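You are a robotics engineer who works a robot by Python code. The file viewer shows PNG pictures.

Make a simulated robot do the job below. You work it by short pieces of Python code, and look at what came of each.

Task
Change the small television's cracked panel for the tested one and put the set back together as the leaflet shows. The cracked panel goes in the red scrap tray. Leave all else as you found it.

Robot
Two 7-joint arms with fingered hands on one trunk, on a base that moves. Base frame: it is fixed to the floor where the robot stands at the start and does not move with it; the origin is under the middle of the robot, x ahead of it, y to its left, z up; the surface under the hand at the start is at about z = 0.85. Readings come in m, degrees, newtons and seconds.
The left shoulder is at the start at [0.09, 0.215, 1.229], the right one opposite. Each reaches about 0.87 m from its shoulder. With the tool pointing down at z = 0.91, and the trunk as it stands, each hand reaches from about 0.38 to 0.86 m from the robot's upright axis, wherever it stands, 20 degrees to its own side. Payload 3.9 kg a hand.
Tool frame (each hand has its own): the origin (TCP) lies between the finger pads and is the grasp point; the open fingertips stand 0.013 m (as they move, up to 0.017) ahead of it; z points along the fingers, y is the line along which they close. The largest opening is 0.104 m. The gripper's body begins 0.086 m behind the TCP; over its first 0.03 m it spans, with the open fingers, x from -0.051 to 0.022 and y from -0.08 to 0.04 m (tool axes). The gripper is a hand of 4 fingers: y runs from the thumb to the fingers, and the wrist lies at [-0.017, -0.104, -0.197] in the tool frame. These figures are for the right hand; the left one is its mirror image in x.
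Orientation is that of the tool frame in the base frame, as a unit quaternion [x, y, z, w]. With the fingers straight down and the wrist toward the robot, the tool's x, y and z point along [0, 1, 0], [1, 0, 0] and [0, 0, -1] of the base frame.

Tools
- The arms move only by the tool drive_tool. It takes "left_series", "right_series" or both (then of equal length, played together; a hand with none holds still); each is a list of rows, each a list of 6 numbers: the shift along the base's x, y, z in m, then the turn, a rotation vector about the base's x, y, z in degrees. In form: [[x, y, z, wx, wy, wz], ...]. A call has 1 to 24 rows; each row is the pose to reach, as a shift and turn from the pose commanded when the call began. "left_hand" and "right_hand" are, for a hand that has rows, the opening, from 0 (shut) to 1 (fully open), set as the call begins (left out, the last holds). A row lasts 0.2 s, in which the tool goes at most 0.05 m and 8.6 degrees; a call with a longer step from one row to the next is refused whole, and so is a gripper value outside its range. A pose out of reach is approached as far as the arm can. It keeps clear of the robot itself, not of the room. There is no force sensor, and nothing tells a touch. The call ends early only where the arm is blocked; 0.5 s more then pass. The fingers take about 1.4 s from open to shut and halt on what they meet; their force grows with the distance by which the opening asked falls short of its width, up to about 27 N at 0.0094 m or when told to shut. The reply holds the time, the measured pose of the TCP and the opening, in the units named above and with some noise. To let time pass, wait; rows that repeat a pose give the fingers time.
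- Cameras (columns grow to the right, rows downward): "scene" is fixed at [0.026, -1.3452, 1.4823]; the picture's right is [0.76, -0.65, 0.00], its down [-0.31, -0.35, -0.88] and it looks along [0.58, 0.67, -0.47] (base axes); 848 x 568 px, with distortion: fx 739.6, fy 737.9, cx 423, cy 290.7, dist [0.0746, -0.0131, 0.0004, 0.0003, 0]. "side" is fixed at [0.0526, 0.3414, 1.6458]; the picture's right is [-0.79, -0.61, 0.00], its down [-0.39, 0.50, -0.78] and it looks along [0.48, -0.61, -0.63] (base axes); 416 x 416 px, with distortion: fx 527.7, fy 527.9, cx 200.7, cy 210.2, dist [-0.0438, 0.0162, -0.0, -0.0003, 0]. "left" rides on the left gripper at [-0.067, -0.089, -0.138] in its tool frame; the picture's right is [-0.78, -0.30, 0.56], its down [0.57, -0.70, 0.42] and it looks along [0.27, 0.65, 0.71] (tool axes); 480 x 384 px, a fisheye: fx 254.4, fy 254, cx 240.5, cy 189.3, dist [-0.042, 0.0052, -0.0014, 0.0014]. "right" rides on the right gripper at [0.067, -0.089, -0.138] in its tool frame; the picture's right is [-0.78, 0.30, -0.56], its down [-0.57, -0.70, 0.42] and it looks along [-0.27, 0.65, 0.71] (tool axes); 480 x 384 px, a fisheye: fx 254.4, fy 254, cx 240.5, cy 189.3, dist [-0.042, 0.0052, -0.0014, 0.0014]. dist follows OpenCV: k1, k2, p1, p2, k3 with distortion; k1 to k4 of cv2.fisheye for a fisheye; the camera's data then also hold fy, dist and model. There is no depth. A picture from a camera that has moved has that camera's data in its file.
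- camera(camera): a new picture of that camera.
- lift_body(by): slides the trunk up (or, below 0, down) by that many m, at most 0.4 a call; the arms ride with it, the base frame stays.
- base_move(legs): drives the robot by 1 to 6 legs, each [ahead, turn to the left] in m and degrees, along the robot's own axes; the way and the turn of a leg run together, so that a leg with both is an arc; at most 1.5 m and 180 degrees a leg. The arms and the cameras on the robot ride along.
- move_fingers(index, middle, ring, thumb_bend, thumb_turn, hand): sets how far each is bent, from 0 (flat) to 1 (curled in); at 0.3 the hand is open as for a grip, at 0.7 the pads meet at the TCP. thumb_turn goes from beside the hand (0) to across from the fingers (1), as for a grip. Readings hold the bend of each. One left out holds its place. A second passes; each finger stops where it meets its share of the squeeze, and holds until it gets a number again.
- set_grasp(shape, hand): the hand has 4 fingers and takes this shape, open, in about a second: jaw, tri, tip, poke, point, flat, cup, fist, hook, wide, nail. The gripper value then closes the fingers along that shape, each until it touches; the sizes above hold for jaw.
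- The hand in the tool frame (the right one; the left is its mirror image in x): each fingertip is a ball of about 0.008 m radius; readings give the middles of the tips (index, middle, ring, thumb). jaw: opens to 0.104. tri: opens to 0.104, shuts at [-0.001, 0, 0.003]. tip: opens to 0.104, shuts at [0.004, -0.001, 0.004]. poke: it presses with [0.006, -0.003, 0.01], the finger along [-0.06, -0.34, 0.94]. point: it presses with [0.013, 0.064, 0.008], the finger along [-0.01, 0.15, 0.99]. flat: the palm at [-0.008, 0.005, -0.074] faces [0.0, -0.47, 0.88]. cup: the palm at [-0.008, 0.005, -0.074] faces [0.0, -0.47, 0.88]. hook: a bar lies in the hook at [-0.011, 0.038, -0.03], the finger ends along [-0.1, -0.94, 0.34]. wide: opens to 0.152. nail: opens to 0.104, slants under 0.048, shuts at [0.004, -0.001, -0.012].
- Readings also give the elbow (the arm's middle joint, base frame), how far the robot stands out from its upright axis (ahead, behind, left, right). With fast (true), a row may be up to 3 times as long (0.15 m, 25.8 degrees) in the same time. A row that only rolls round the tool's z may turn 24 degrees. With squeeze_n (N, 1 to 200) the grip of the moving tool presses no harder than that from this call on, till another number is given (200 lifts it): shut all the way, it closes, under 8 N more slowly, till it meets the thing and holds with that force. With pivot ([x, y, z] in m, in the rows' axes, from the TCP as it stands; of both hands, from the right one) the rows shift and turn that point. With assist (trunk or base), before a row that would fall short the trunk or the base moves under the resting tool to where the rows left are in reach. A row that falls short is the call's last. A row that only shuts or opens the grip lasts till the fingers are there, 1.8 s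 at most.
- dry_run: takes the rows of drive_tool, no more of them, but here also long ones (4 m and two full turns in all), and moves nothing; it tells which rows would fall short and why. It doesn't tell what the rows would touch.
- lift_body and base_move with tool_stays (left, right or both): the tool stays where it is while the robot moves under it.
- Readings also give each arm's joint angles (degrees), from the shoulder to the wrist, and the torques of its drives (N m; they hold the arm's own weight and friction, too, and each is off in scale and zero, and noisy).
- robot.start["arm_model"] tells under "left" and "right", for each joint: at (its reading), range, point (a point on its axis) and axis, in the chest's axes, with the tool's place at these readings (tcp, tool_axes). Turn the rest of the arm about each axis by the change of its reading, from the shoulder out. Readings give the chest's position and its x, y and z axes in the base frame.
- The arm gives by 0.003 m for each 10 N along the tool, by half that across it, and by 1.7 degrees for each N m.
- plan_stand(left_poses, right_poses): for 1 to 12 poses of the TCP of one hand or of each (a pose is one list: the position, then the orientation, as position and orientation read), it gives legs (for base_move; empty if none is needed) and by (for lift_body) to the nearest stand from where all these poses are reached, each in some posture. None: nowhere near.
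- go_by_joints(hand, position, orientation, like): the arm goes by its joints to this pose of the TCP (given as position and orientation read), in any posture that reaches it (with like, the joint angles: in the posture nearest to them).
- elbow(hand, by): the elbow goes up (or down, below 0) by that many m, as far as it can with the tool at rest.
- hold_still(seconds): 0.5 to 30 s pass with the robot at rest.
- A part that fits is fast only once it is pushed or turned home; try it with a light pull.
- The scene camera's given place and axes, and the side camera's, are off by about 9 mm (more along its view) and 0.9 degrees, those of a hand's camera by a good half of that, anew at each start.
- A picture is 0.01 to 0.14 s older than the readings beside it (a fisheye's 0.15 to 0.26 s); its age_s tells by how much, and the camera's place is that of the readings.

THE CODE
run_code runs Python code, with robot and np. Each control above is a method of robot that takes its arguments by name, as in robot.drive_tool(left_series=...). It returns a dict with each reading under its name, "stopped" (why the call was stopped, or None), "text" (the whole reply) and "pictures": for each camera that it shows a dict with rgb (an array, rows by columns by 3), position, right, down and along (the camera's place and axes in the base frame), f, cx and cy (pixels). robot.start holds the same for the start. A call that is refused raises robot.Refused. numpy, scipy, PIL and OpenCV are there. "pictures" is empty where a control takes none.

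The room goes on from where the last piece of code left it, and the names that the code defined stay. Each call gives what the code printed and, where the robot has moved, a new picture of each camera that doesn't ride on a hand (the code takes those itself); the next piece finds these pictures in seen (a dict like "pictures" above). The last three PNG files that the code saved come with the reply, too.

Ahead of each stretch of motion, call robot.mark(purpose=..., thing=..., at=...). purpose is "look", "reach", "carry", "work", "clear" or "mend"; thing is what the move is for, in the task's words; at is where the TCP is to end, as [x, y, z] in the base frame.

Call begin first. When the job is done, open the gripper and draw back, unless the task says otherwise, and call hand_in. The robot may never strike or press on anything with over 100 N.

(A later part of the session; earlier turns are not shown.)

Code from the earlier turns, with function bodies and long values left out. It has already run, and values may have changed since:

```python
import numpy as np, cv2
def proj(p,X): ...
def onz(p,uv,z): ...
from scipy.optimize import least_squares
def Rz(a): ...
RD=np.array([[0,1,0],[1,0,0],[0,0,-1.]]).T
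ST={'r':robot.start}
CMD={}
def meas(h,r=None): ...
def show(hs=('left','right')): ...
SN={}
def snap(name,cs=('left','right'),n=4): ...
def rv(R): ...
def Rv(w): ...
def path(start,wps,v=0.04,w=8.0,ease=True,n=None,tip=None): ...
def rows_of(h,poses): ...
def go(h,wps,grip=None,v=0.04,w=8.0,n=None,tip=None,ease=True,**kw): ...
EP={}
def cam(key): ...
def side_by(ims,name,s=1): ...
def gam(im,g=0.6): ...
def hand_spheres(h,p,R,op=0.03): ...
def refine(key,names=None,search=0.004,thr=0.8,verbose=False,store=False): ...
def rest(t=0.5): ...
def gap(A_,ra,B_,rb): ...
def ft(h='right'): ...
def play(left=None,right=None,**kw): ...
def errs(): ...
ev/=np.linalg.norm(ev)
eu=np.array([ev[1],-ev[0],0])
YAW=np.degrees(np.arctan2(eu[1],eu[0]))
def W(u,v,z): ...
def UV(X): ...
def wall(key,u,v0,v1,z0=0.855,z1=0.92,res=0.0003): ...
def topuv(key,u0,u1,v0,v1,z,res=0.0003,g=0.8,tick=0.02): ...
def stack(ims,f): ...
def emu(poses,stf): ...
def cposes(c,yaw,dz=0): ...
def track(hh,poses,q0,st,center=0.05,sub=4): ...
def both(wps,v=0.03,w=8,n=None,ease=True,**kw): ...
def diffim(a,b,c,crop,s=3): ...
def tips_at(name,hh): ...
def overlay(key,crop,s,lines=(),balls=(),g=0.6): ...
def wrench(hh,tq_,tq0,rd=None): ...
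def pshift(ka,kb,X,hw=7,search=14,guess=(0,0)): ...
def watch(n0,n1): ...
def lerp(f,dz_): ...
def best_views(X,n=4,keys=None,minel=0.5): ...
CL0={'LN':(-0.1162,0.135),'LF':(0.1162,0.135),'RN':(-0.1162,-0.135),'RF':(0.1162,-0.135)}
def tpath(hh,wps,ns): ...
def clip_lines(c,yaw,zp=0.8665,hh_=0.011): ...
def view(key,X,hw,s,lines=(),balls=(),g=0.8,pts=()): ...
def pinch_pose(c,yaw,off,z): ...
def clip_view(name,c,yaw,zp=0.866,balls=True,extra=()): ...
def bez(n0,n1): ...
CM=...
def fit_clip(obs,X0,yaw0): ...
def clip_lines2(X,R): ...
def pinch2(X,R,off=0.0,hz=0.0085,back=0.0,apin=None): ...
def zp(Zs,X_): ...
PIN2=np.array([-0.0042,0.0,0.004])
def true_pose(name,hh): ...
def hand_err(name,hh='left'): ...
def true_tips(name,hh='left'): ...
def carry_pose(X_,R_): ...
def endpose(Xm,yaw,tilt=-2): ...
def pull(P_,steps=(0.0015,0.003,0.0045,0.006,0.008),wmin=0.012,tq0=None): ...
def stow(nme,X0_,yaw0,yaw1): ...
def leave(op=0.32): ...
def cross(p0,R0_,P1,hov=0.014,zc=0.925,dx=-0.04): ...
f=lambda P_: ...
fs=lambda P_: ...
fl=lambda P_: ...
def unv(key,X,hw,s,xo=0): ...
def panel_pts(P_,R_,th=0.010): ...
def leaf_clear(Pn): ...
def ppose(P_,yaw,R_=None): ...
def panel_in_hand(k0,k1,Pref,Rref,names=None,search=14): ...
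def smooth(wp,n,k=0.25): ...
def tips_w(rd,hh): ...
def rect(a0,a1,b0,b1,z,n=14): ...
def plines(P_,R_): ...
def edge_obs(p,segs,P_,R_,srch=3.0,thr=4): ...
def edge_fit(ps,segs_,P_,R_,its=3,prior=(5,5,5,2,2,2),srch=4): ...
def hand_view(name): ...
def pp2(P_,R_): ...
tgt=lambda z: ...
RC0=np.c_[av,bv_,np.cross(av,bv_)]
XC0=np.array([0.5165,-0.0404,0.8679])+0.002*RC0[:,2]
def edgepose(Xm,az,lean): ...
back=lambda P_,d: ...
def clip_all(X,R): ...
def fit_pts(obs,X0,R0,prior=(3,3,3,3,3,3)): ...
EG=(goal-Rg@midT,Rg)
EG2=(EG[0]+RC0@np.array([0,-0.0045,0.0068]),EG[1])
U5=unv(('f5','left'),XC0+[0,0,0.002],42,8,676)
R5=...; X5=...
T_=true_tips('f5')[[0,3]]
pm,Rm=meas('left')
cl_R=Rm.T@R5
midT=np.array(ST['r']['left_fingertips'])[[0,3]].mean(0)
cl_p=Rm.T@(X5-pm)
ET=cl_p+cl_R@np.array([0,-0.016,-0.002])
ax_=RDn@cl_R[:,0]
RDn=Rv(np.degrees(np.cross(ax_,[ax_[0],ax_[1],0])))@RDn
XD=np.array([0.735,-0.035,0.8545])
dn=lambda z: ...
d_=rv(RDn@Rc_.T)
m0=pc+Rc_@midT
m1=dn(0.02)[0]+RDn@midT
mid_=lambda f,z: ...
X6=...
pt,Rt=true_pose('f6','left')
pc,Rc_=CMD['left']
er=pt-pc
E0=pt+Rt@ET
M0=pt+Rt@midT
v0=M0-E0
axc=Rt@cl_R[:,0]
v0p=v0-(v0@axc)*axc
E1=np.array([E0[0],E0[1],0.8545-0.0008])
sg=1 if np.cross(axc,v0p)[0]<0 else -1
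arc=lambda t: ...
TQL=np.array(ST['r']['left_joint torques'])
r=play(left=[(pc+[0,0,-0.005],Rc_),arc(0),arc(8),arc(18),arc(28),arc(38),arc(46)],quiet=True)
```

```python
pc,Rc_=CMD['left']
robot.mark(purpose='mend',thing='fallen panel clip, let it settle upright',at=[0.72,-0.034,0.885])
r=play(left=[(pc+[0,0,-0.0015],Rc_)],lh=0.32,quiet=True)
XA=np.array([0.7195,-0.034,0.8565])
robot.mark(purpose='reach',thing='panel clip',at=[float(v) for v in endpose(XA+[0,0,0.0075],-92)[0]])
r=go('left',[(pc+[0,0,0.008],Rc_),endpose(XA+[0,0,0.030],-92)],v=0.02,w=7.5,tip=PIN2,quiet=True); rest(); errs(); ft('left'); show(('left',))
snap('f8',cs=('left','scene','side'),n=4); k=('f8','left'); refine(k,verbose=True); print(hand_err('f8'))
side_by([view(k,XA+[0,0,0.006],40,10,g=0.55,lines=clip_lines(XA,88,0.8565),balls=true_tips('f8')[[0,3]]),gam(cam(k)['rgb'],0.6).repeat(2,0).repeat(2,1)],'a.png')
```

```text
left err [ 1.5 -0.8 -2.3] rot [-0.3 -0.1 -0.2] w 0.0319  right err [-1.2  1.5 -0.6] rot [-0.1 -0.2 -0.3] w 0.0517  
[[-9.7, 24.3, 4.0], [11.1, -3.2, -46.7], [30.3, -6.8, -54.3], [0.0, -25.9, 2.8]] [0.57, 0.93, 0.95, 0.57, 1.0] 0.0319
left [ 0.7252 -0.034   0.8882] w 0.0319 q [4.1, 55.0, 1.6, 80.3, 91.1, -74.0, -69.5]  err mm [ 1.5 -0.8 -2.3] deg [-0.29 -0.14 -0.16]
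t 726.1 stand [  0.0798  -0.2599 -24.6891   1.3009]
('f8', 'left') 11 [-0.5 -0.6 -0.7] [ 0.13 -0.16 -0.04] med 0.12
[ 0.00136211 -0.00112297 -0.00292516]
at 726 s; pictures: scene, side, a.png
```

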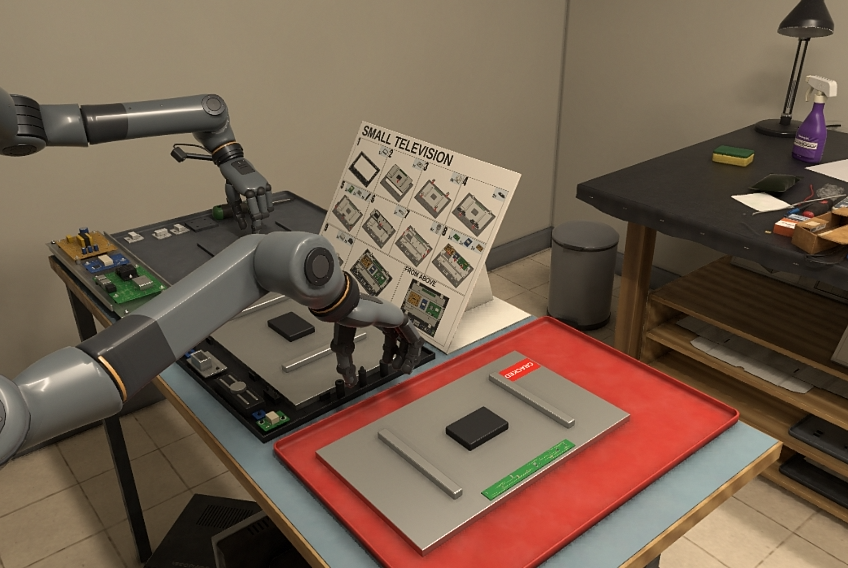

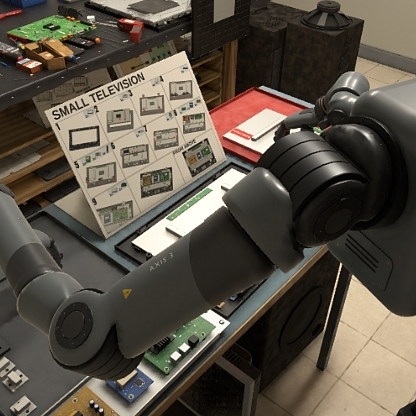

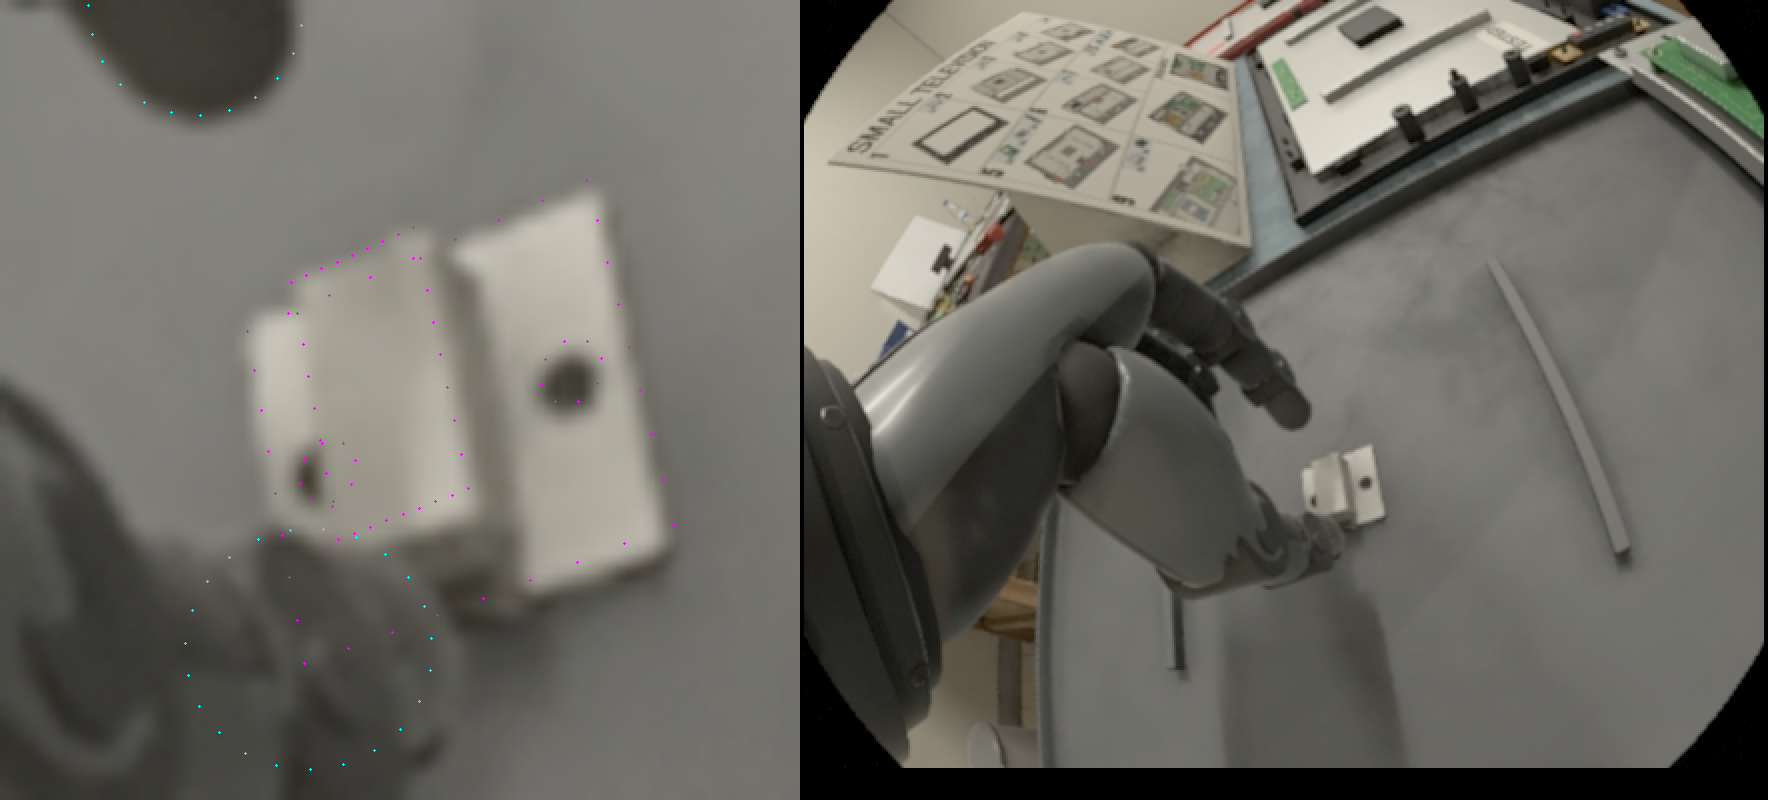

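```python
U=unv(k,XA+[0,0,0.006],40,10)
Q=onz(*U([(250,318),(603,190),(667,548),(568,385)]),0.8565); H_=onz(*U([(297,280),(432,230),(478,520),(335,550)]),0.8675)
print(np.round(Q,4),np.round(H_,4),np.linalg.norm(Q[0]-Q[1]),np.linalg.norm(Q[1]-Q[2]),np.linalg.norm(H_[0]-H_[1]),np.linalg.norm(H_[1]-H_[2]))
def planar_fit(p,segs,X_,yaw,srch=3,z=True):
    x=np.zeros(3)
    for it in range(3):
        f_=lambda x:(np.array(X_)+[x[0]*1e-3,x[1]*1e-3,0],Rz(yaw+x[2]))
        O=edge_obs(p,segs,*f_(x),srch=srch if it==0 else 1.8)
        def res(x):
            Pq,Rq=f_(x); return np.r_[((proj(p,np.array([Pq+Rq@X for X,_,_ in O]))-np.array([u for _,u,_ in O]))*np.array([n for _,_,n in O])).sum(1)/0.25,x/[3,3,5]]
        s=least_squares(res,x,loss='cauchy'); x=s.x
    Xo=f_(x)[0]; print(len(O),'clip',np.round(Xo,4),'yaw',round(yaw+x[2],1),'med',round(float(np.median(np.abs(s.fun[:-3]))*0.25),2)); return Xo,yaw+x[2]
# clip frame for the ends grip: x runs thumb -> index, the camera is on the -y side
SEGE=[((-.013,-.016,0),(.013,-.016,0),10,0),((.015,-.015,0),(.015,-.005,0),5,0),((-.015,-.015,-.001),(-.015,-.008,-.001),3,0),((.011,-.004,.011),(.011,.004,.011),4,0),((0.002,.016,0),(.013,.016,0),4,0)]
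XA,yA=planar_fit(cam(k),SEGE,XA,-92)
side_by([view(k,XA+[0,0,0.006],40,10,g=0.55,lines=clip_lines(XA,yA,0.8565))],'a.png')
e=hand_err('f8'); print(e)
```

```text
[[ 0.7345 -0.0506  0.8565]
 [ 0.7019 -0.0469  0.8565]
 [ 0.7049 -0.0169  0.8565]
 [ 0.709  -0.0326  0.8565]] [[ 0.7241 -0.0451  0.8675]
 [ 0.7122 -0.0439  0.8675]
 [ 0.7142 -0.0202  0.8675]
 [ 0.7258 -0.0225  0.8675]] 0.032784251884060416 0.030194823302562963 0.01198495400667744 0.02378098498688086
26 clip [ 0.7199 -0.0336  0.8565] yaw -94.6 med 0.1
[ 0.00136211 -0.00112297 -0.00292516]
at 726 s; pictures: a.png
```

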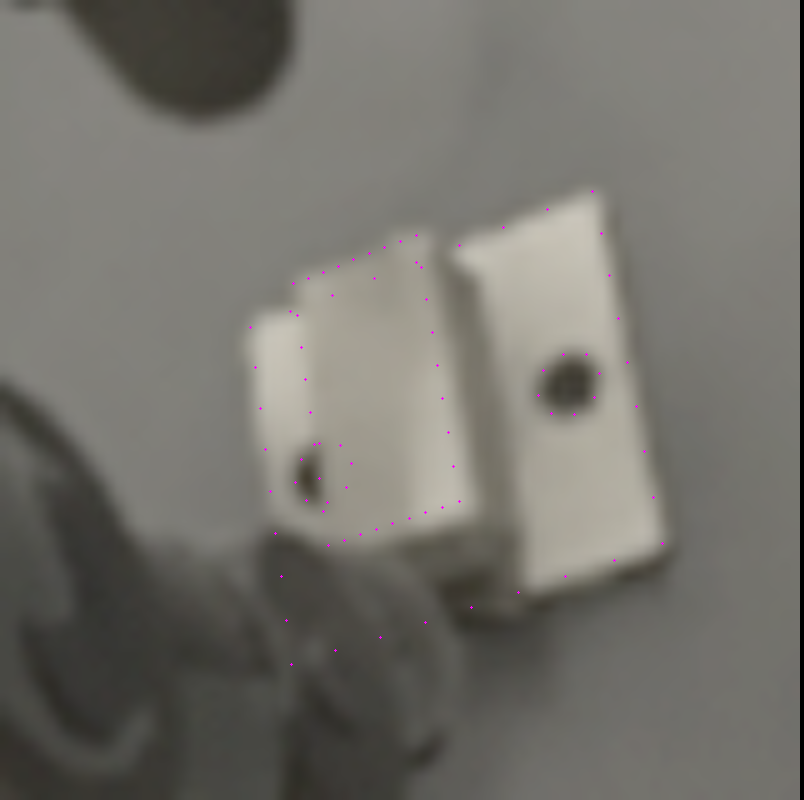

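```python
def grab(P_,op,cl,sq,name):
    p0,R0_=CMD['left']
    r=play(left=path(CMD['left'],[(P_[0]+[0,0,0.008],P_[1]),(P_[0]+[0,0,0.002],P_[1]),P_],n=4,ease=False),lh=op,quiet=True); errs()
    r=play(left=[P_],lh=cl,squeeze_n=sq,quiet=True); rest(); errs(); ft('left')
    snap(name,cs=('left','scene'),n=4); refine((name,'left'),verbose=True); return r
XA=np.array([0.7197,-0.0335,0.8565])
PG=endpose(XA+[0,0,0.0072]-[e[0],e[1],-0.0018],yA)
grab(PG,0.32,0.08,9,'a1'); k=('a1','left')
XA1,yA1=planar_fit(cam(k),SEGE[:3],XA,yA)
print(np.round((true_tips('a1')[[0,3]]-XA1)@Rz(yA1)*1e3,1))
side_by([view(k,XA+[0,0,0.004],40,10,g=0.55,lines=clip_lines(XA1,yA1,0.8565))],'a.png')
```

```text
left err [-0.5 -0.  -1.6] rot [-0.2 -0.1  0.1] w 0.0319  right err [-1.2  1.5 -0.6] rot [-0.1 -0.2 -0.3] w 0.0517  
left err [-0.6  0.2 -1.6] rot [-0.2  0.1  0. ] w 0.0200  right err [-1.2  1.5 -0.6] rot [-0.1 -0.2 -0.3] w 0.0517  
[[-8.0, 15.1, 3.4], [11.4, -3.2, -54.6], [29.7, -5.7, -62.5], [0.4, -19.3, 1.7]] [0.65, 0.99, 1.0, 0.61, 1.0] 0.02
('a1', 'left') 9 [-0.  -0.3  0. ] [ 0.11 -0.19 -0.08] med 0.1
17 clip [ 0.7211 -0.0314  0.8565] yaw -99.5 med 0.08
[[ 17.   -2.4   8.7]
 [-18.5  -3.8   9.1]]
at 729 s; pictures: scene, side, a.png
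```

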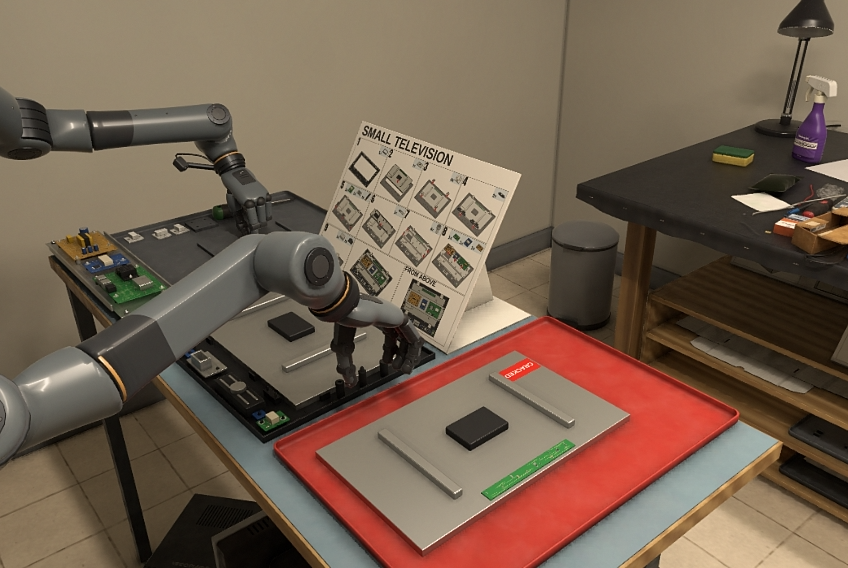

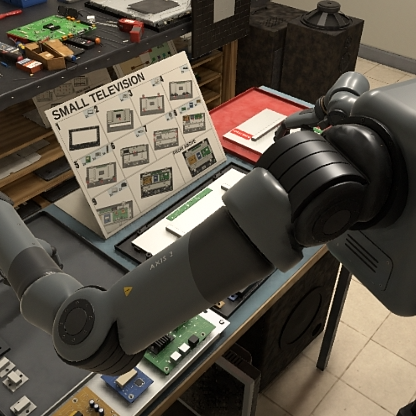

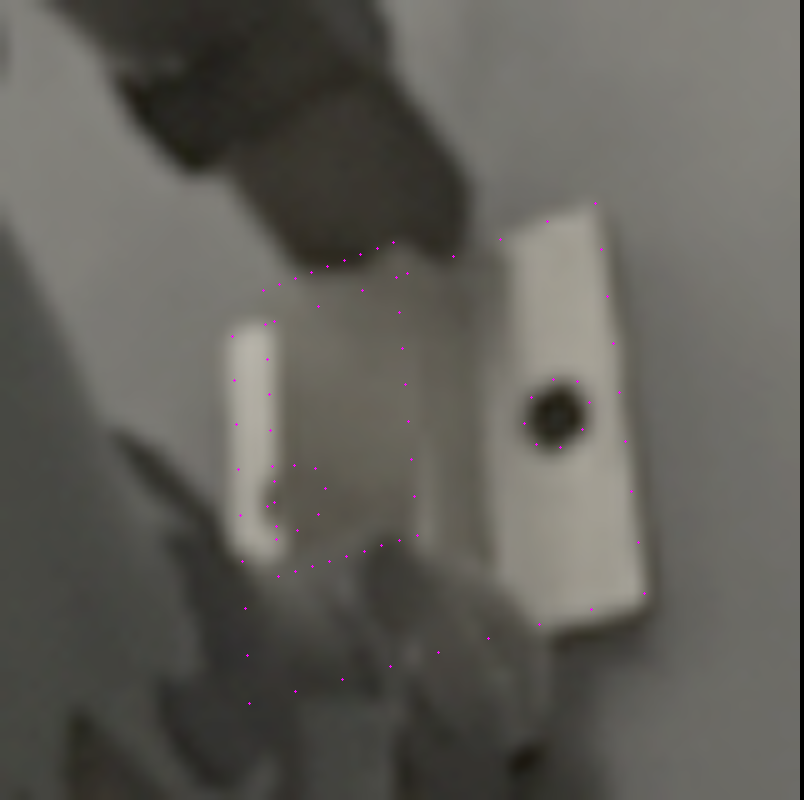

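```python
robot.mark(purpose='mend',thing='panel clip, centre the grip',at=[float(v) for v in PG[0]])
pc,Rc_=CMD['left']; M_=pc+Rc_@PIN2+Rz(yA1)@np.array([0,0.0030,-0.0022]); Rn=Rz(-2)@Rc_; PG=(M_-Rn@PIN2,Rn)
r=play(left=[(pc,Rc_)],lh=0.29,quiet=True)
r=play(left=[PG],quiet=True)
r=play(left=[PG],lh=0.08,squeeze_n=9,quiet=True); rest(); errs(); ft('left')
snap('a2',cs=('left','scene'),n=4); k=('a2','left'); refine(k,verbose=True)
XA1,yA1=planar_fit(cam(k),SEGE[:3],XA1,yA1)
print(np.round((true_tips('a2')[[0,3]]-XA1)@Rz(yA1)*1e3,1))
side_by([view(k,XA+[0,0,0.004],40,10,g=0.55,lines=clip_lines(XA1,yA1,0.8565))],'a.png')
```

```text
left err [-0.   0.8  0.1] rot [0.  0.2 0.1] w 0.0212  right err [-1.7  1.4 -0.3] rot [-0.1 -0.2 -0.3] w 0.0517  
[[-7.8, 15.4, 4.1], [10.8, -3.2, -54.7], [29.3, -5.6, -62.3], [0.2, -19.0, 2.6]] [0.64, 0.99, 1.0, 0.62, 1.0] 0.0212
('a2', 'left') few 0
18 clip [ 0.7236 -0.031   0.8565] yaw -101.0 med 0.09
[[ 17.3  -1.5   7.4]
 [-18.   -2.9   7.7]]
at 732 s; pictures: scene, side, a.png
```

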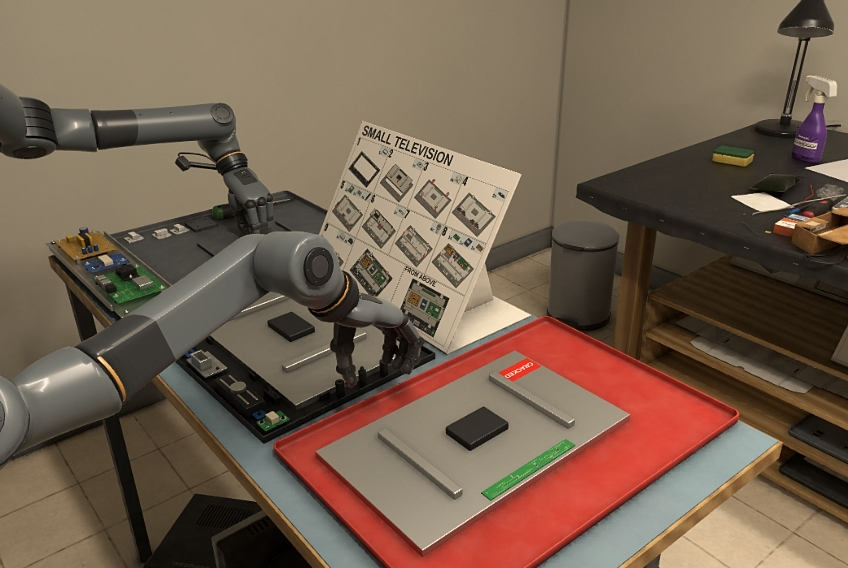

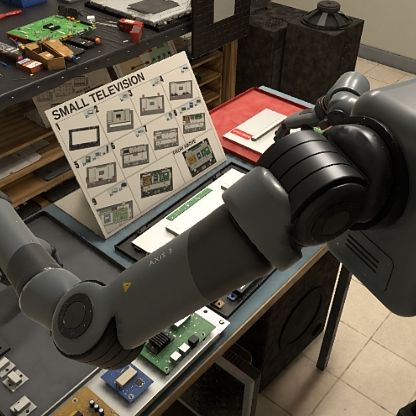

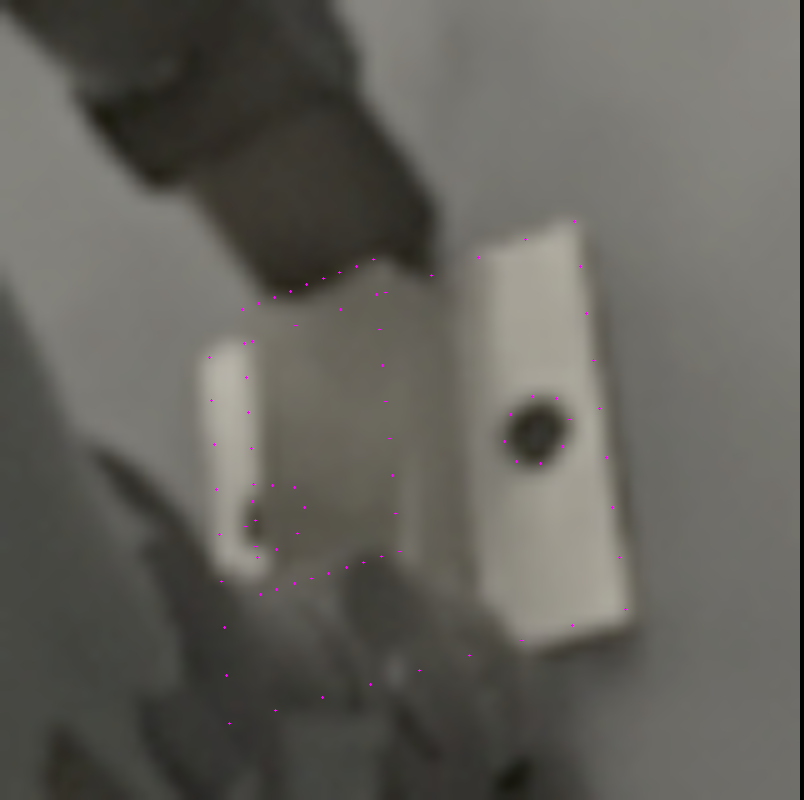

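```python
snap('a2',cs=('left',),n=6); k=('a2','left'); ob=refine(k,verbose=True,thr=0.7); print(list(ob))
print(list(refine(('a1','left'),verbose=True)))
XA1,yA1=planar_fit(cam(k),SEGE[:3],XA1,yA1)
print(np.round((true_tips('a2')[[0,3]]-XA1)@Rz(yA1)*1e3,1))
side_by([gam(cam((n_,'left'))['rgb'],0.7) for n_ in('a1','a2')],'a.png',2)
```

```text
('a2', 'left') few 0
[]
('a1', 'left') 9 [-0.1 -0.3 -0. ] [ 0.11 -0.22 -0.06] med 0.09
['L4', 'L5', 'L8', 'L9', 'L12', 'L14', 'L15', 'L18', 'L22']
18 clip [ 0.7237 -0.031   0.8565] yaw -100.9 med 0.09
[[ 17.3  -1.5   7.4]
 [-18.   -2.9   7.7]]
at 732 s; pictures: a.png
```

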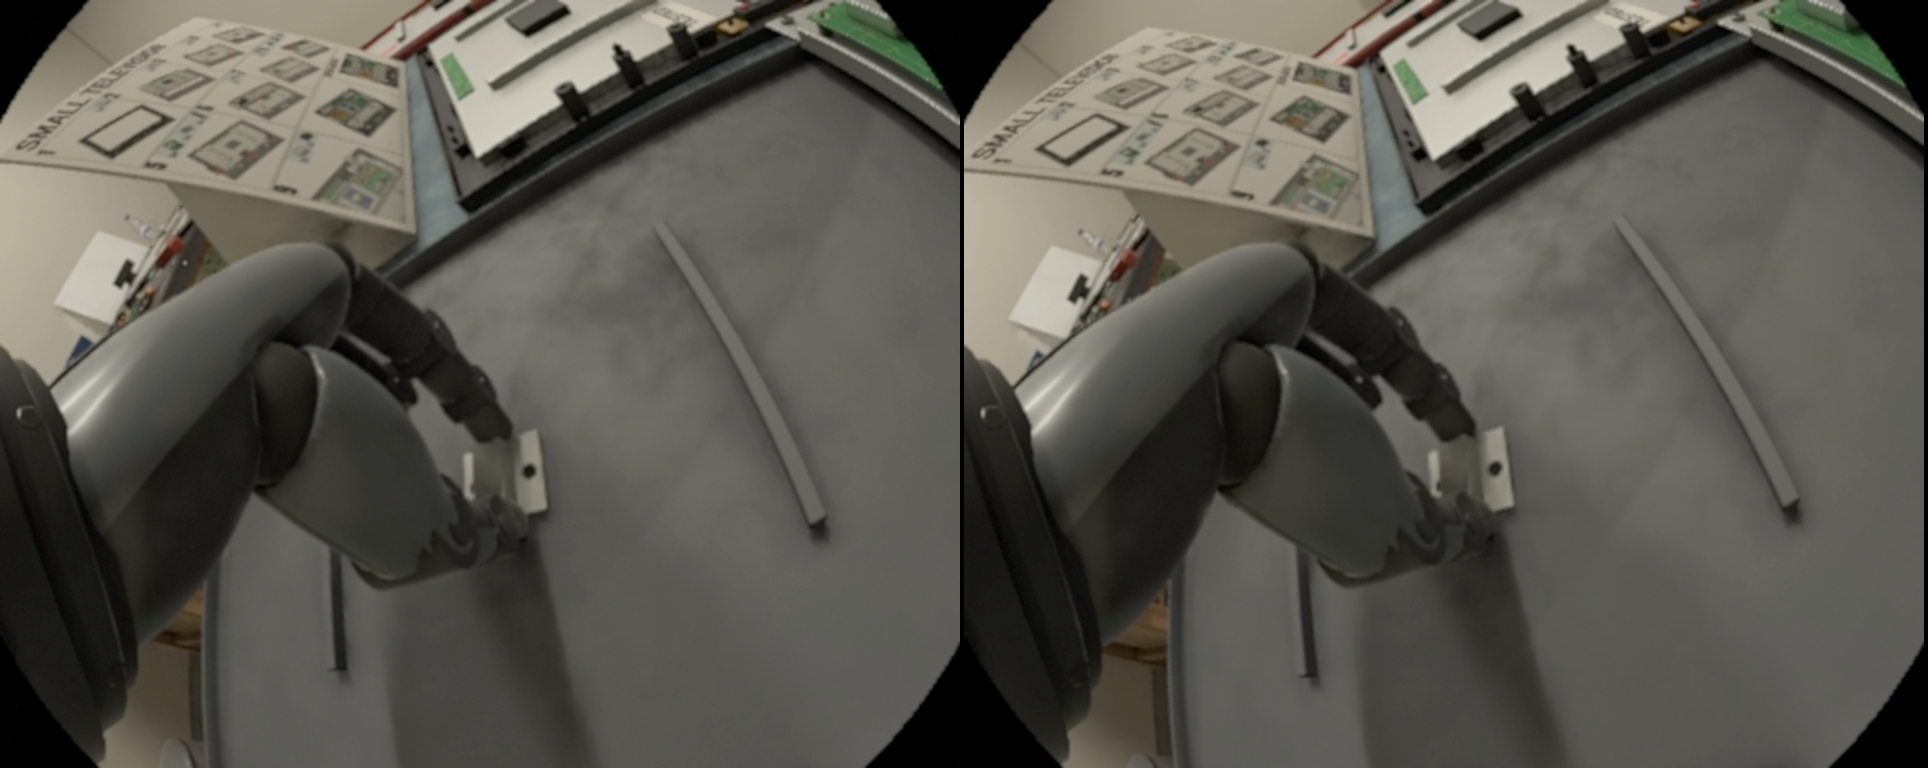

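```python
EP['a2','left']=EP['a1','left'].copy(); XA1,yA1=planar_fit(cam(k),SEGE[:3],XA1,yA1)
def set_clip(name,X_,yaw):
    global cl_p,cl_R,CREF
    pt,Rt=true_pose(name,'left'); cl_p=Rt.T@(np.array(X_)-pt); cl_R=Rt.T@Rz(yaw); CREF=(name,np.array(X_),yaw)
set_clip('a2',XA1,yA1); print(cl_p)
def seat(n,dz=0): return W(*CL0[n],0.866+dz)
def carry_clip(X0_,y0,X1,y1,dx=-0.045,zc=0.905,hov=0.020,right=None,v=0.03):
    xy=lambda f:X0_[:2]*(1-f)+X1[:2]*f+np.array([dx,0])*np.sin(np.pi*f)
    wp=[((*xy(f),z),y0+(y1-y0)*g) for f,z,g in((0,X0_[2],0),(0,X0_[2]+0.02,0),(0.08,zc,0.05),(0.3,zc+0.004,0.33),(0.6,zc+0.004,0.68),(0.9,zc,0.96),(1,X1[2]+hov+0.006,1),(1,X1[2]+hov,1))]
    d=np.linalg.norm(X1[:2]-X0_[:2])+0.09; n=int(min(24,max(14,np.ceil(d/v*1.2),np.ceil(abs(y1-y0)/5.2)))); S=[carry_pose(p_,Rz(y_)) for p_,y_ in smooth(wp,n,0.22)]
    cl=min(leaf_clear(hand_spheres('left',*w)[0][i:i+1])-hand_spheres('left',*w)[1][i] for w in S for i in range(17))
    rr=robot.dry_run(left_series=rows_of('left',S)); print(n,'leaflet',round(cl,3),rr['text'][:22],'step',round(max(np.linalg.norm(a_[0]-b_[0]) for a_,b_ in zip(S,S[1:])),3))
    if not rr['text'].startswith('every'): print(rr['text']); return None
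    return S
S=carry_clip(XA1,yA1,seat('RF'),YAW)
RW2=(np.array([0.44,-0.725,0.95]),Rz(-10)@RD)
sr=path(CMD['right'],[RW2],n=10); sr+=[sr[-1]]*(len(S)-10)
print(min(gap(*hand_spheres('left',*a_),*hand_spheres('right',*b_)) for a_,b_ in zip(S,sr)))
robot.mark(purpose='carry',thing='panel clip, to the far right seat',at=[float(v) for v in carry_pose(seat('RF'),Rz(YAW))[0]])
r=play(left=S,right=sr,quiet=True); rest(); errs(); ft('left')
snap('a3',cs=('left','right','scene'),n=5)
for h_ in('left','right'): refine(('a3',h_),verbose=True)
def peg_lines(n):
    L=[]
    for s_ in(-1,1):
        c_=W(CL0[n][0],CL0[n][1]+s_*0.011,0.864); L+=[(c_+0.0021*np.array([np.cos(t),np.sin(t),0]),)*2+(1,) for t in np.linspace(0,6.28,10)]+[(c_+[0,0,0.006],)*2+(1,)]
    return L+[(W(*a_),W(*b_),m) for a_,b_,m in rect(CL0[n][0]-0.005,CL0[n][0]+0.005,CL0[n][1]-0.016,CL0[n][1]+0.016,0.864,6)]
pt,Rt=true_pose('a3','left'); Xc=pt+Rt@cl_p; Rc=Rt@cl_R; print(UV(Xc),rv(Rz(-YAW)@Rc))
L=clip_lines2(Xc,Rc)+peg_lines('RF')
side_by([view(('a3','left'),seat('RF',0.012),42,8,lines=L,g=0.45),view(('a3','right'),seat('RF',0.012),24,12,lines=L,g=0.45),view(('a3','scene'),seat('RF',0.012),22,12,lines=L,g=0.45)],'a.png')
```

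```text
18 clip [ 0.7239 -0.0311  0.8565] yaw -101.1 med 0.09
[-0.00171226 -0.0011418   0.01090989]
24 leaflet 0.018 every row is in reach
 step 0.033
0.11666371014845303
left err [ 1.6  1.8 -1.1] rot [ 0.  -0.3 -0.2] w 0.0204  right err [-0.8  0.2  0.5] rot [-0.  -0.2  0.3] w 0.0517  
[[-7.8, 15.4, 4.1], [11.3, -2.0, -57.0], [30.4, -4.3, -64.1], [-1.9, -19.2, 3.0]] [0.64, 1.0, 1.0, 0.63, 1.0] 0.0204
('a3', 'left') 9 [ 0.2 -1.   0.3] [-0.17  0.01  0.  ] med 0.1
('a3', 'right') few 0
[ 0.118  -0.1345  0.885 ] [-0.11123518 -0.32585196 -0.23387998]
at 738 s; pictures: scene, side, a.png
```

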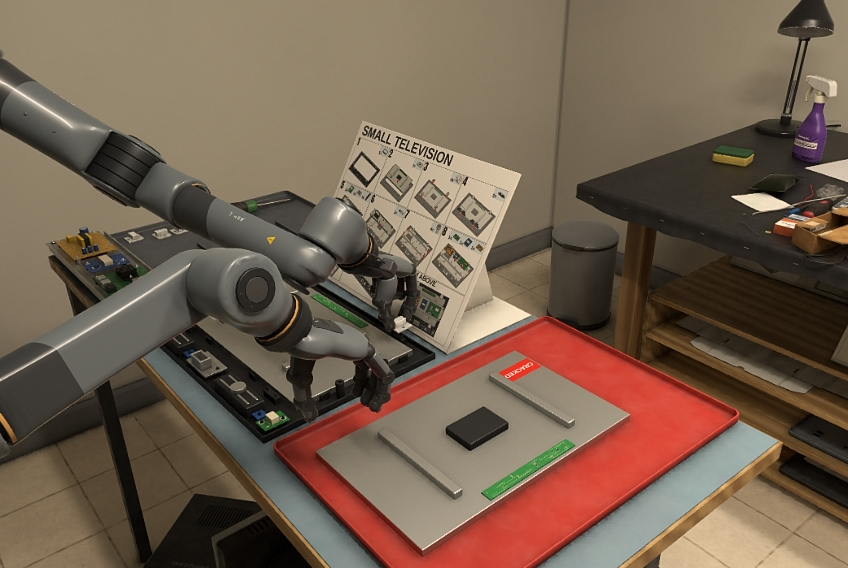

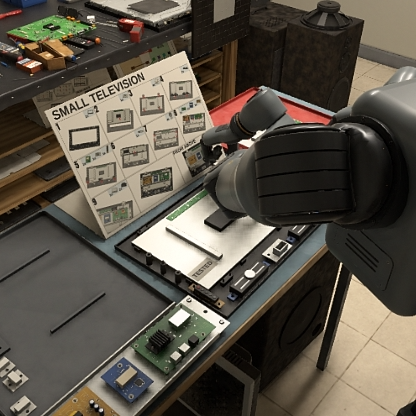

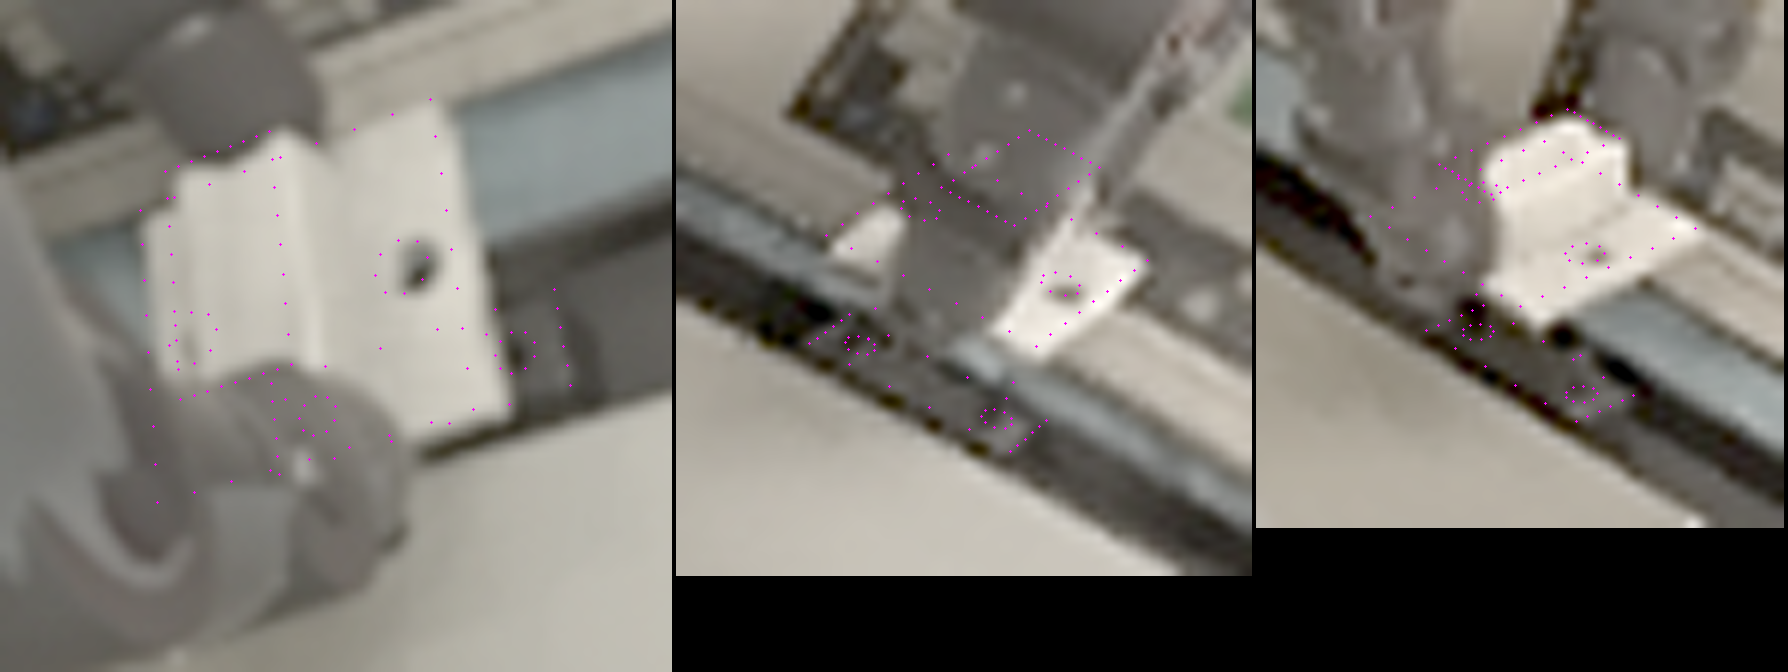

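```python
cS=seat('RF',0.012); UL=unv(('a3','left'),cS,42,8); UR=unv(('a3','right'),cS,24,12,676); US=unv(('a3','scene'),cS,22,12,1256)
CM2=dict(CM); CM2.update({'h++':(.0118,.006,.0102),'h+-':(.0118,-.006,.0102),'h--':(-.0118,-.006,.0102),'h-+':(-.0118,.006,.0102)})
cm=lambda d:[(CM2[n],q) for n,q in d.items()]
Xc2,Rc2=fit_pts([(UL,cm({'p+-':(440,100),'p--':(511,410),'o-':(418,265),'p++':(143,218),'h++':(180,168),'h+-':(285,132)}),1.3),(UR,cm({'p+-':(1150,265),'p--':(1035,356),'o-':(1064,292),'p-+':(831,252)}),0.8),(US,cm({'p+-':(1703,233),'p--':(1540,326),'o-':(1597,256),'h++':(1572,117),'h+-':(1625,148)}),0.8)],Xc,Rc)
print(UV(Xc2),np.round(rv(Rz(-YAW)@Rc2),1))
def lower_clip(n,Xc2,Rc2,steps,off=(0,0)):
    global cl_p,cl_R
    pc,Rc_=CMD['left']; cl_p=Rc_.T@(Xc2-pc); cl_R=Rc_.T@Rc2
    P_=lambda dz:carry_pose(seat(n,dz)+off[0]*eu+off[1]*ev,Rz(YAW)); return P_,play(left=[P_(z) for z in steps],quiet=True)
PZ,r=lower_clip('RF',Xc2,Rc2,(0.015,0.010,0.0085)); rest(); errs(); TQL=np.array(ST['r']['left_joint torques'])
snap('a4',cs=('left','right','scene'),n=5); refine(('a4','left'),verbose=True); EP['a4','right']=np.zeros(6)
L=clip_lines2(seat('RF',0.0085),Rz(YAW)); cS=seat('RF',0.008)
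side_by([view(('a4','left'),cS,36,9,lines=L,g=0.55),view(('a4','right'),cS,22,13,lines=L,g=0.55),view(('a4','scene'),cS,20,14,lines=L,g=0.55)],'a.png')
```

```text
shift [-0.6 -1.3 -0.7] rot [ 1.7 -2.8  2.3] rms px 0.51
[ 0.1174 -0.1359  0.8843] [ 1.7 -3.1  2.1]
left err [-0.3  1.  -0.6] rot [ 0.1 -0.3  0. ] w 0.0204  right err [-0.9  0.2  0.5] rot [-0.  -0.2  0.3] w 0.0517  
('a4', 'left') 7 [ 0.4 -0.2 -1.2] [ 0.04  0.04 -0.01] med 0.12
at 740 s; pictures: scene, side, a.png
```

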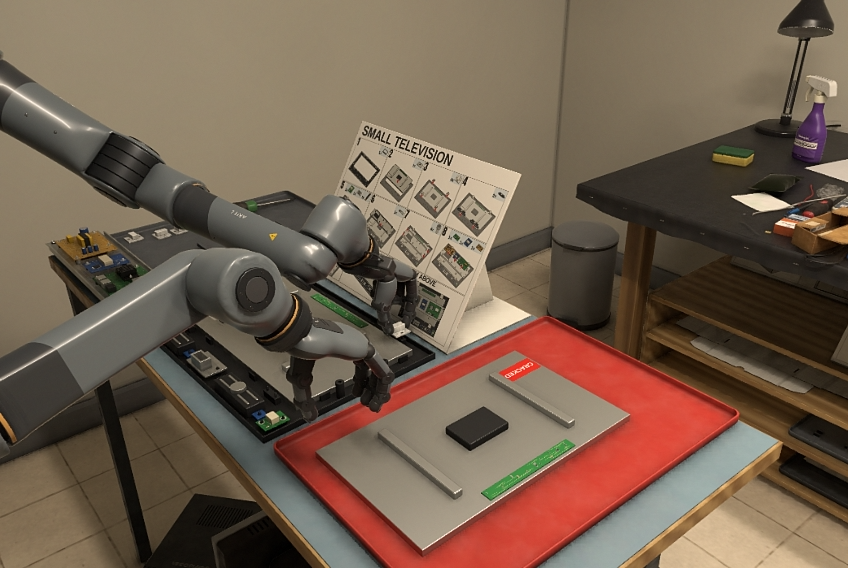

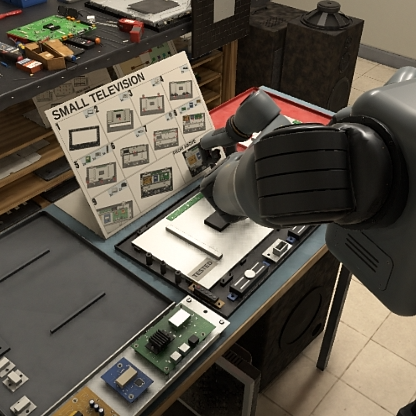

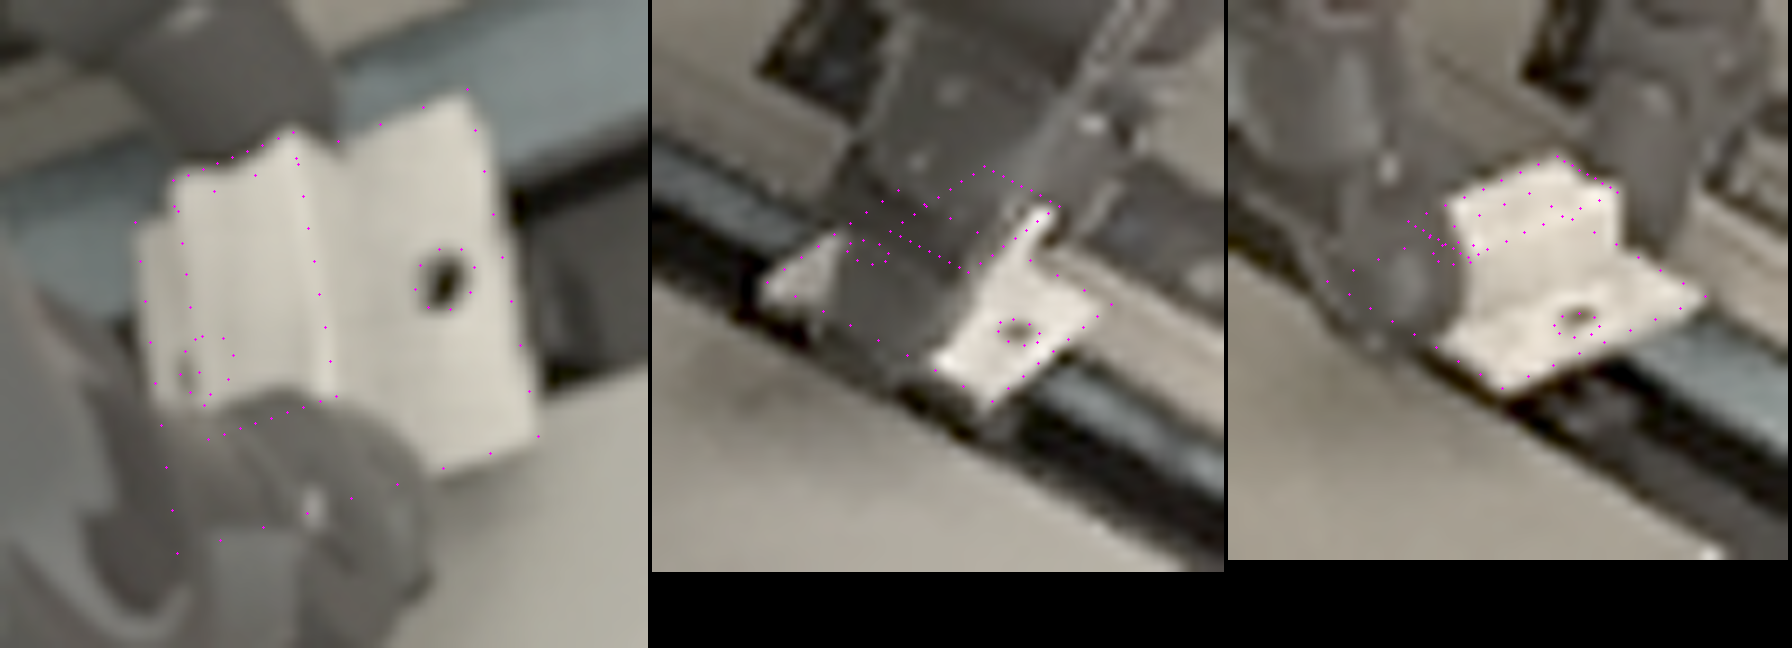

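```python
robot.mark(purpose='work',thing='panel clip, press it home',at=[float(v) for v in PZ(-0.003)[0]])
def press(PZ,groups,fmax=16):
    for g in groups:
        r=play(left=[PZ(z) for z in g],quiet=True); pm,Rm=meas('left'); F=wrench('left',ST['r']['left_joint torques'],TQL)
        print('  ',g[-1],'err',np.round((pm-CMD['left'][0])*1e3,1),F,'w',ST['r']['left_width'],np.round(np.array(ST['r']['left_fingertips'])[[0,3]]*1e3,1).tolist())
        if F[2]<-fmax: break
press(PZ,[(0.0055,0.003),(0.0005,-0.0015),(-0.004,)])
snap('a5',cs=('left','right','scene'),n=5); refine(('a5','left'),verbose=True)
L=clip_lines2(seat('RF'),Rz(YAW)); cS=seat('RF',0.004)
print([k_ for k_ in SN if k_[1]=='scene' and str(k_[0]).startswith('k')])
side_by([view(('a5','left'),cS,36,9,lines=L,g=0.55),view(('a5','scene'),cS,20,14,g=0.55),view(('k1','scene'),cS,20,14,g=0.55)],'a.png')
```

```text
0.003 err [ 0.5  0.4 -0.7] [ 0.5 -0.6 -0.4] w 0.0204 [[-7.8, 15.4, 4.1], [-1.9, -19.2, 3.0]]
   -0.0015 err [ 0.8 -0.7  1. ] [ 0.5 -0.8 -3.8] w 0.0209 [[-7.8, 15.4, 4.1], [-1.9, -19.2, 3.0]]
   -0.004 err [0.4 0.4 2.1] [-0.  -2.  -6.2] w 0.021 [[-7.8, 15.4, 4.1], [-1.9, -19.2, 3.0]]
('a5', 'left') 2 [ 0.1 -1.2 -0.9] [-0.17  0.01 -0.04] med 0.27
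[('k1', 'scene'), ('k2', 'scene'), ('k3', 'scene'), ('k4', 'scene'), ('k5_15', 'scene'), ('k5_30', 'scene'), ('k5_45', 'scene'), ('k5_60', 'scene'), ('k6', 'scene'), ('k7', 'scene'), ('k8', 'scene'), ('k9', 'scene'), ('k10', 'scene'), ('k11', 'scene'), ('k12', 'scene'), ('k14', 'scene'), ('k15', 'scene'), ('k16', 'scene'), ('k18', 'scene'), ('k19', 'scene'), ('k20', 'scene'), ('k21', 'scene'), ('k23', 'scene'), ('k24', 'scene'), ('k25', 'scene'), ('k26', 'scene'), ('k27', 'scene'), ('k28', 'scene'), ('k29', 'scene'), ('k30', 'scene'), ('k31', 'scene'), ('k32', 'scene')]
at 741 s; pictures: scene, side, a.png
```

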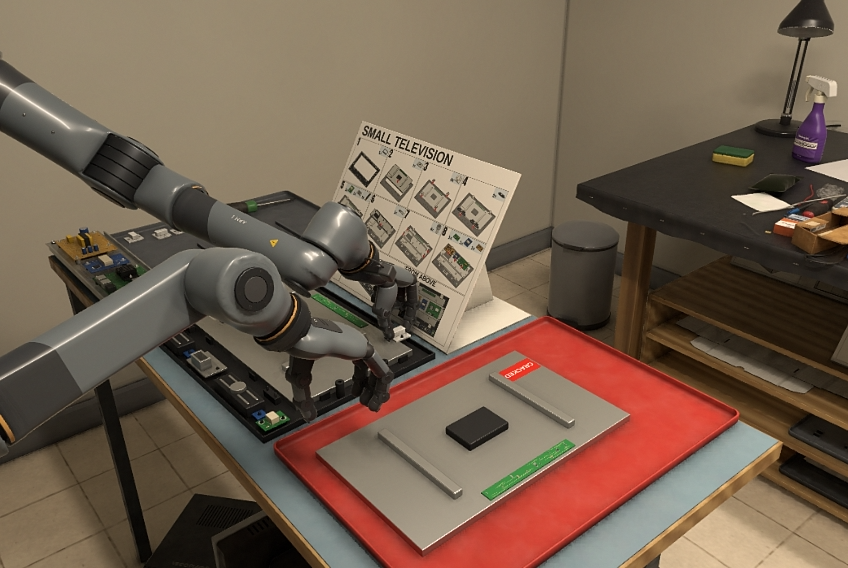

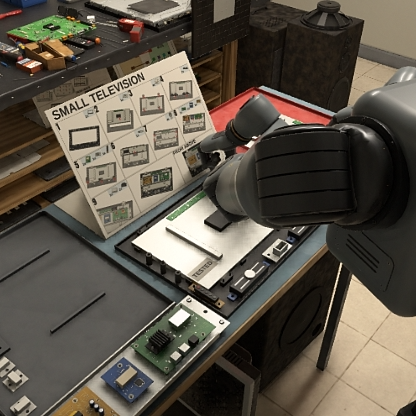

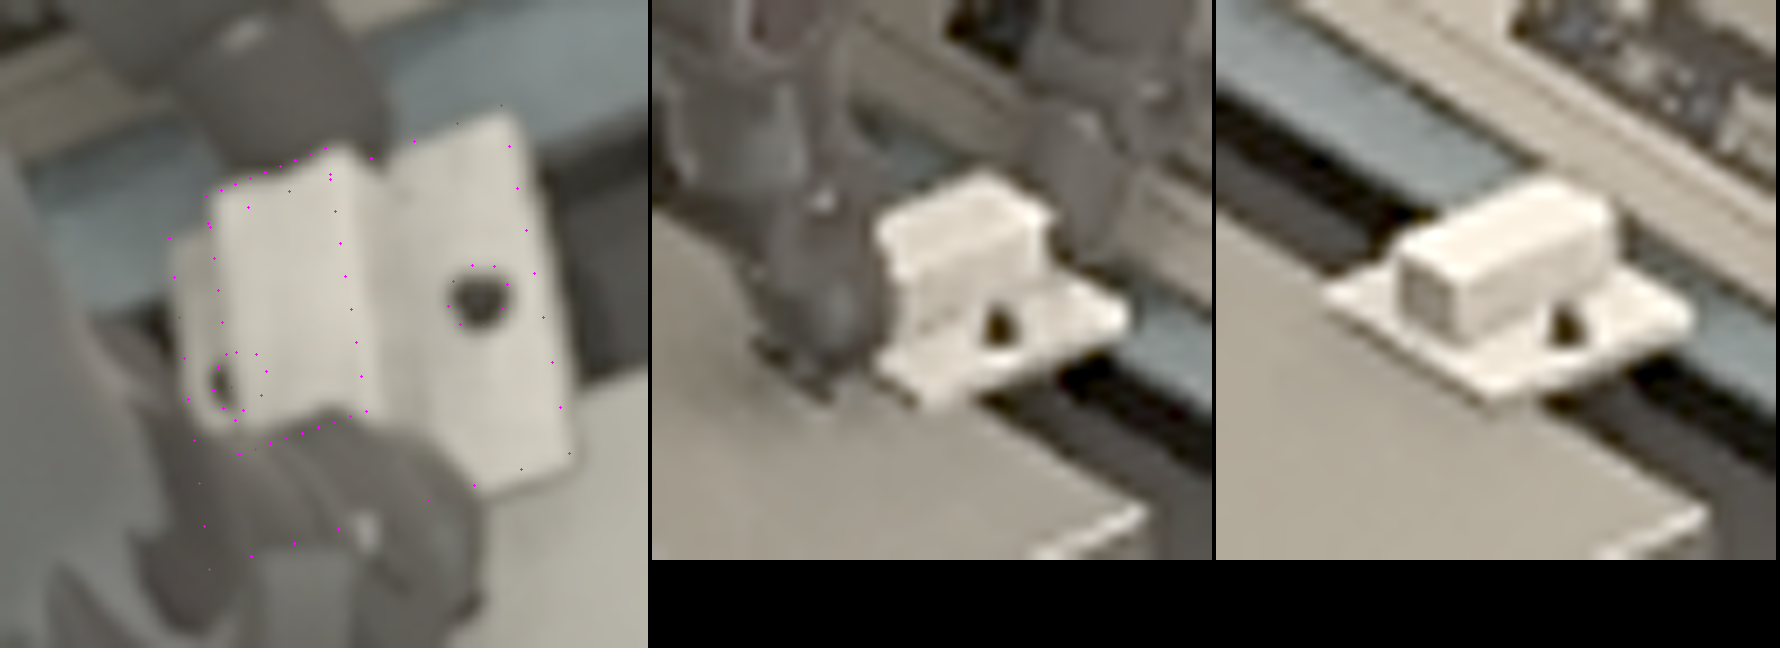

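```python
press(PZ,[(-0.006,-0.0075)])
snap('a6',cs=('left','scene'),n=5)
robot.mark(purpose='work',thing='panel clip, light pull to check it',at=[float(v) for v in PZ(0.003)[0]])
press(PZ,[(-0.003,0.0005,0.003)]); rest()
snap('a7',cs=('left','scene'),n=5)
pts_=[seat('RF')+Rz(YAW)@np.array(q) for q in((0,-0.011,0.001),(0.013,-0.015,0))]
for n_ in('a5','a6','a7'): print(n_,[pshift(('k1','scene'),(n_,'scene'),X,hw=3,search=3) for X in pts_],np.round(meas('left',SN[n_,'left']['rd'])[0],4))
side_by([view((n_,'left'),cS,36,8,g=0.55) for n_ in('a6','a7')]+[view(('a7','scene'),cS,20,14,g=0.55)],'a.png')
```

```text
-0.0075 err [0.2 0.5 5.1] [ -1.5  -2.  -11.3] w 0.0216 [[-7.8, 15.4, 4.1], [-0.7, -18.3, 3.1]]
   0.003 err [ 0.9  1.2 -1.7] [-1.4  0.6  3.4] w 0.0213 [[-7.8, 15.4, 4.1], [-0.7, -18.3, 3.1]]
a5 [(array([-0.12, -0.02]), 0.97), (array([0.04, 0.2 ]), 0.98)] [ 0.6821 -0.5457  0.8767]
a6 [(array([-0.12, -0.01]), 0.97), (array([0.08, 0.18]), 0.98)] [ 0.6819 -0.5456  0.8762]
a7 [(array([-0.16, -0.01]), 0.98), (array([-0.12,  0.12]), 0.98)] [ 0.6826 -0.545   0.8801]
at 743 s; pictures: scene, side, a.png
```

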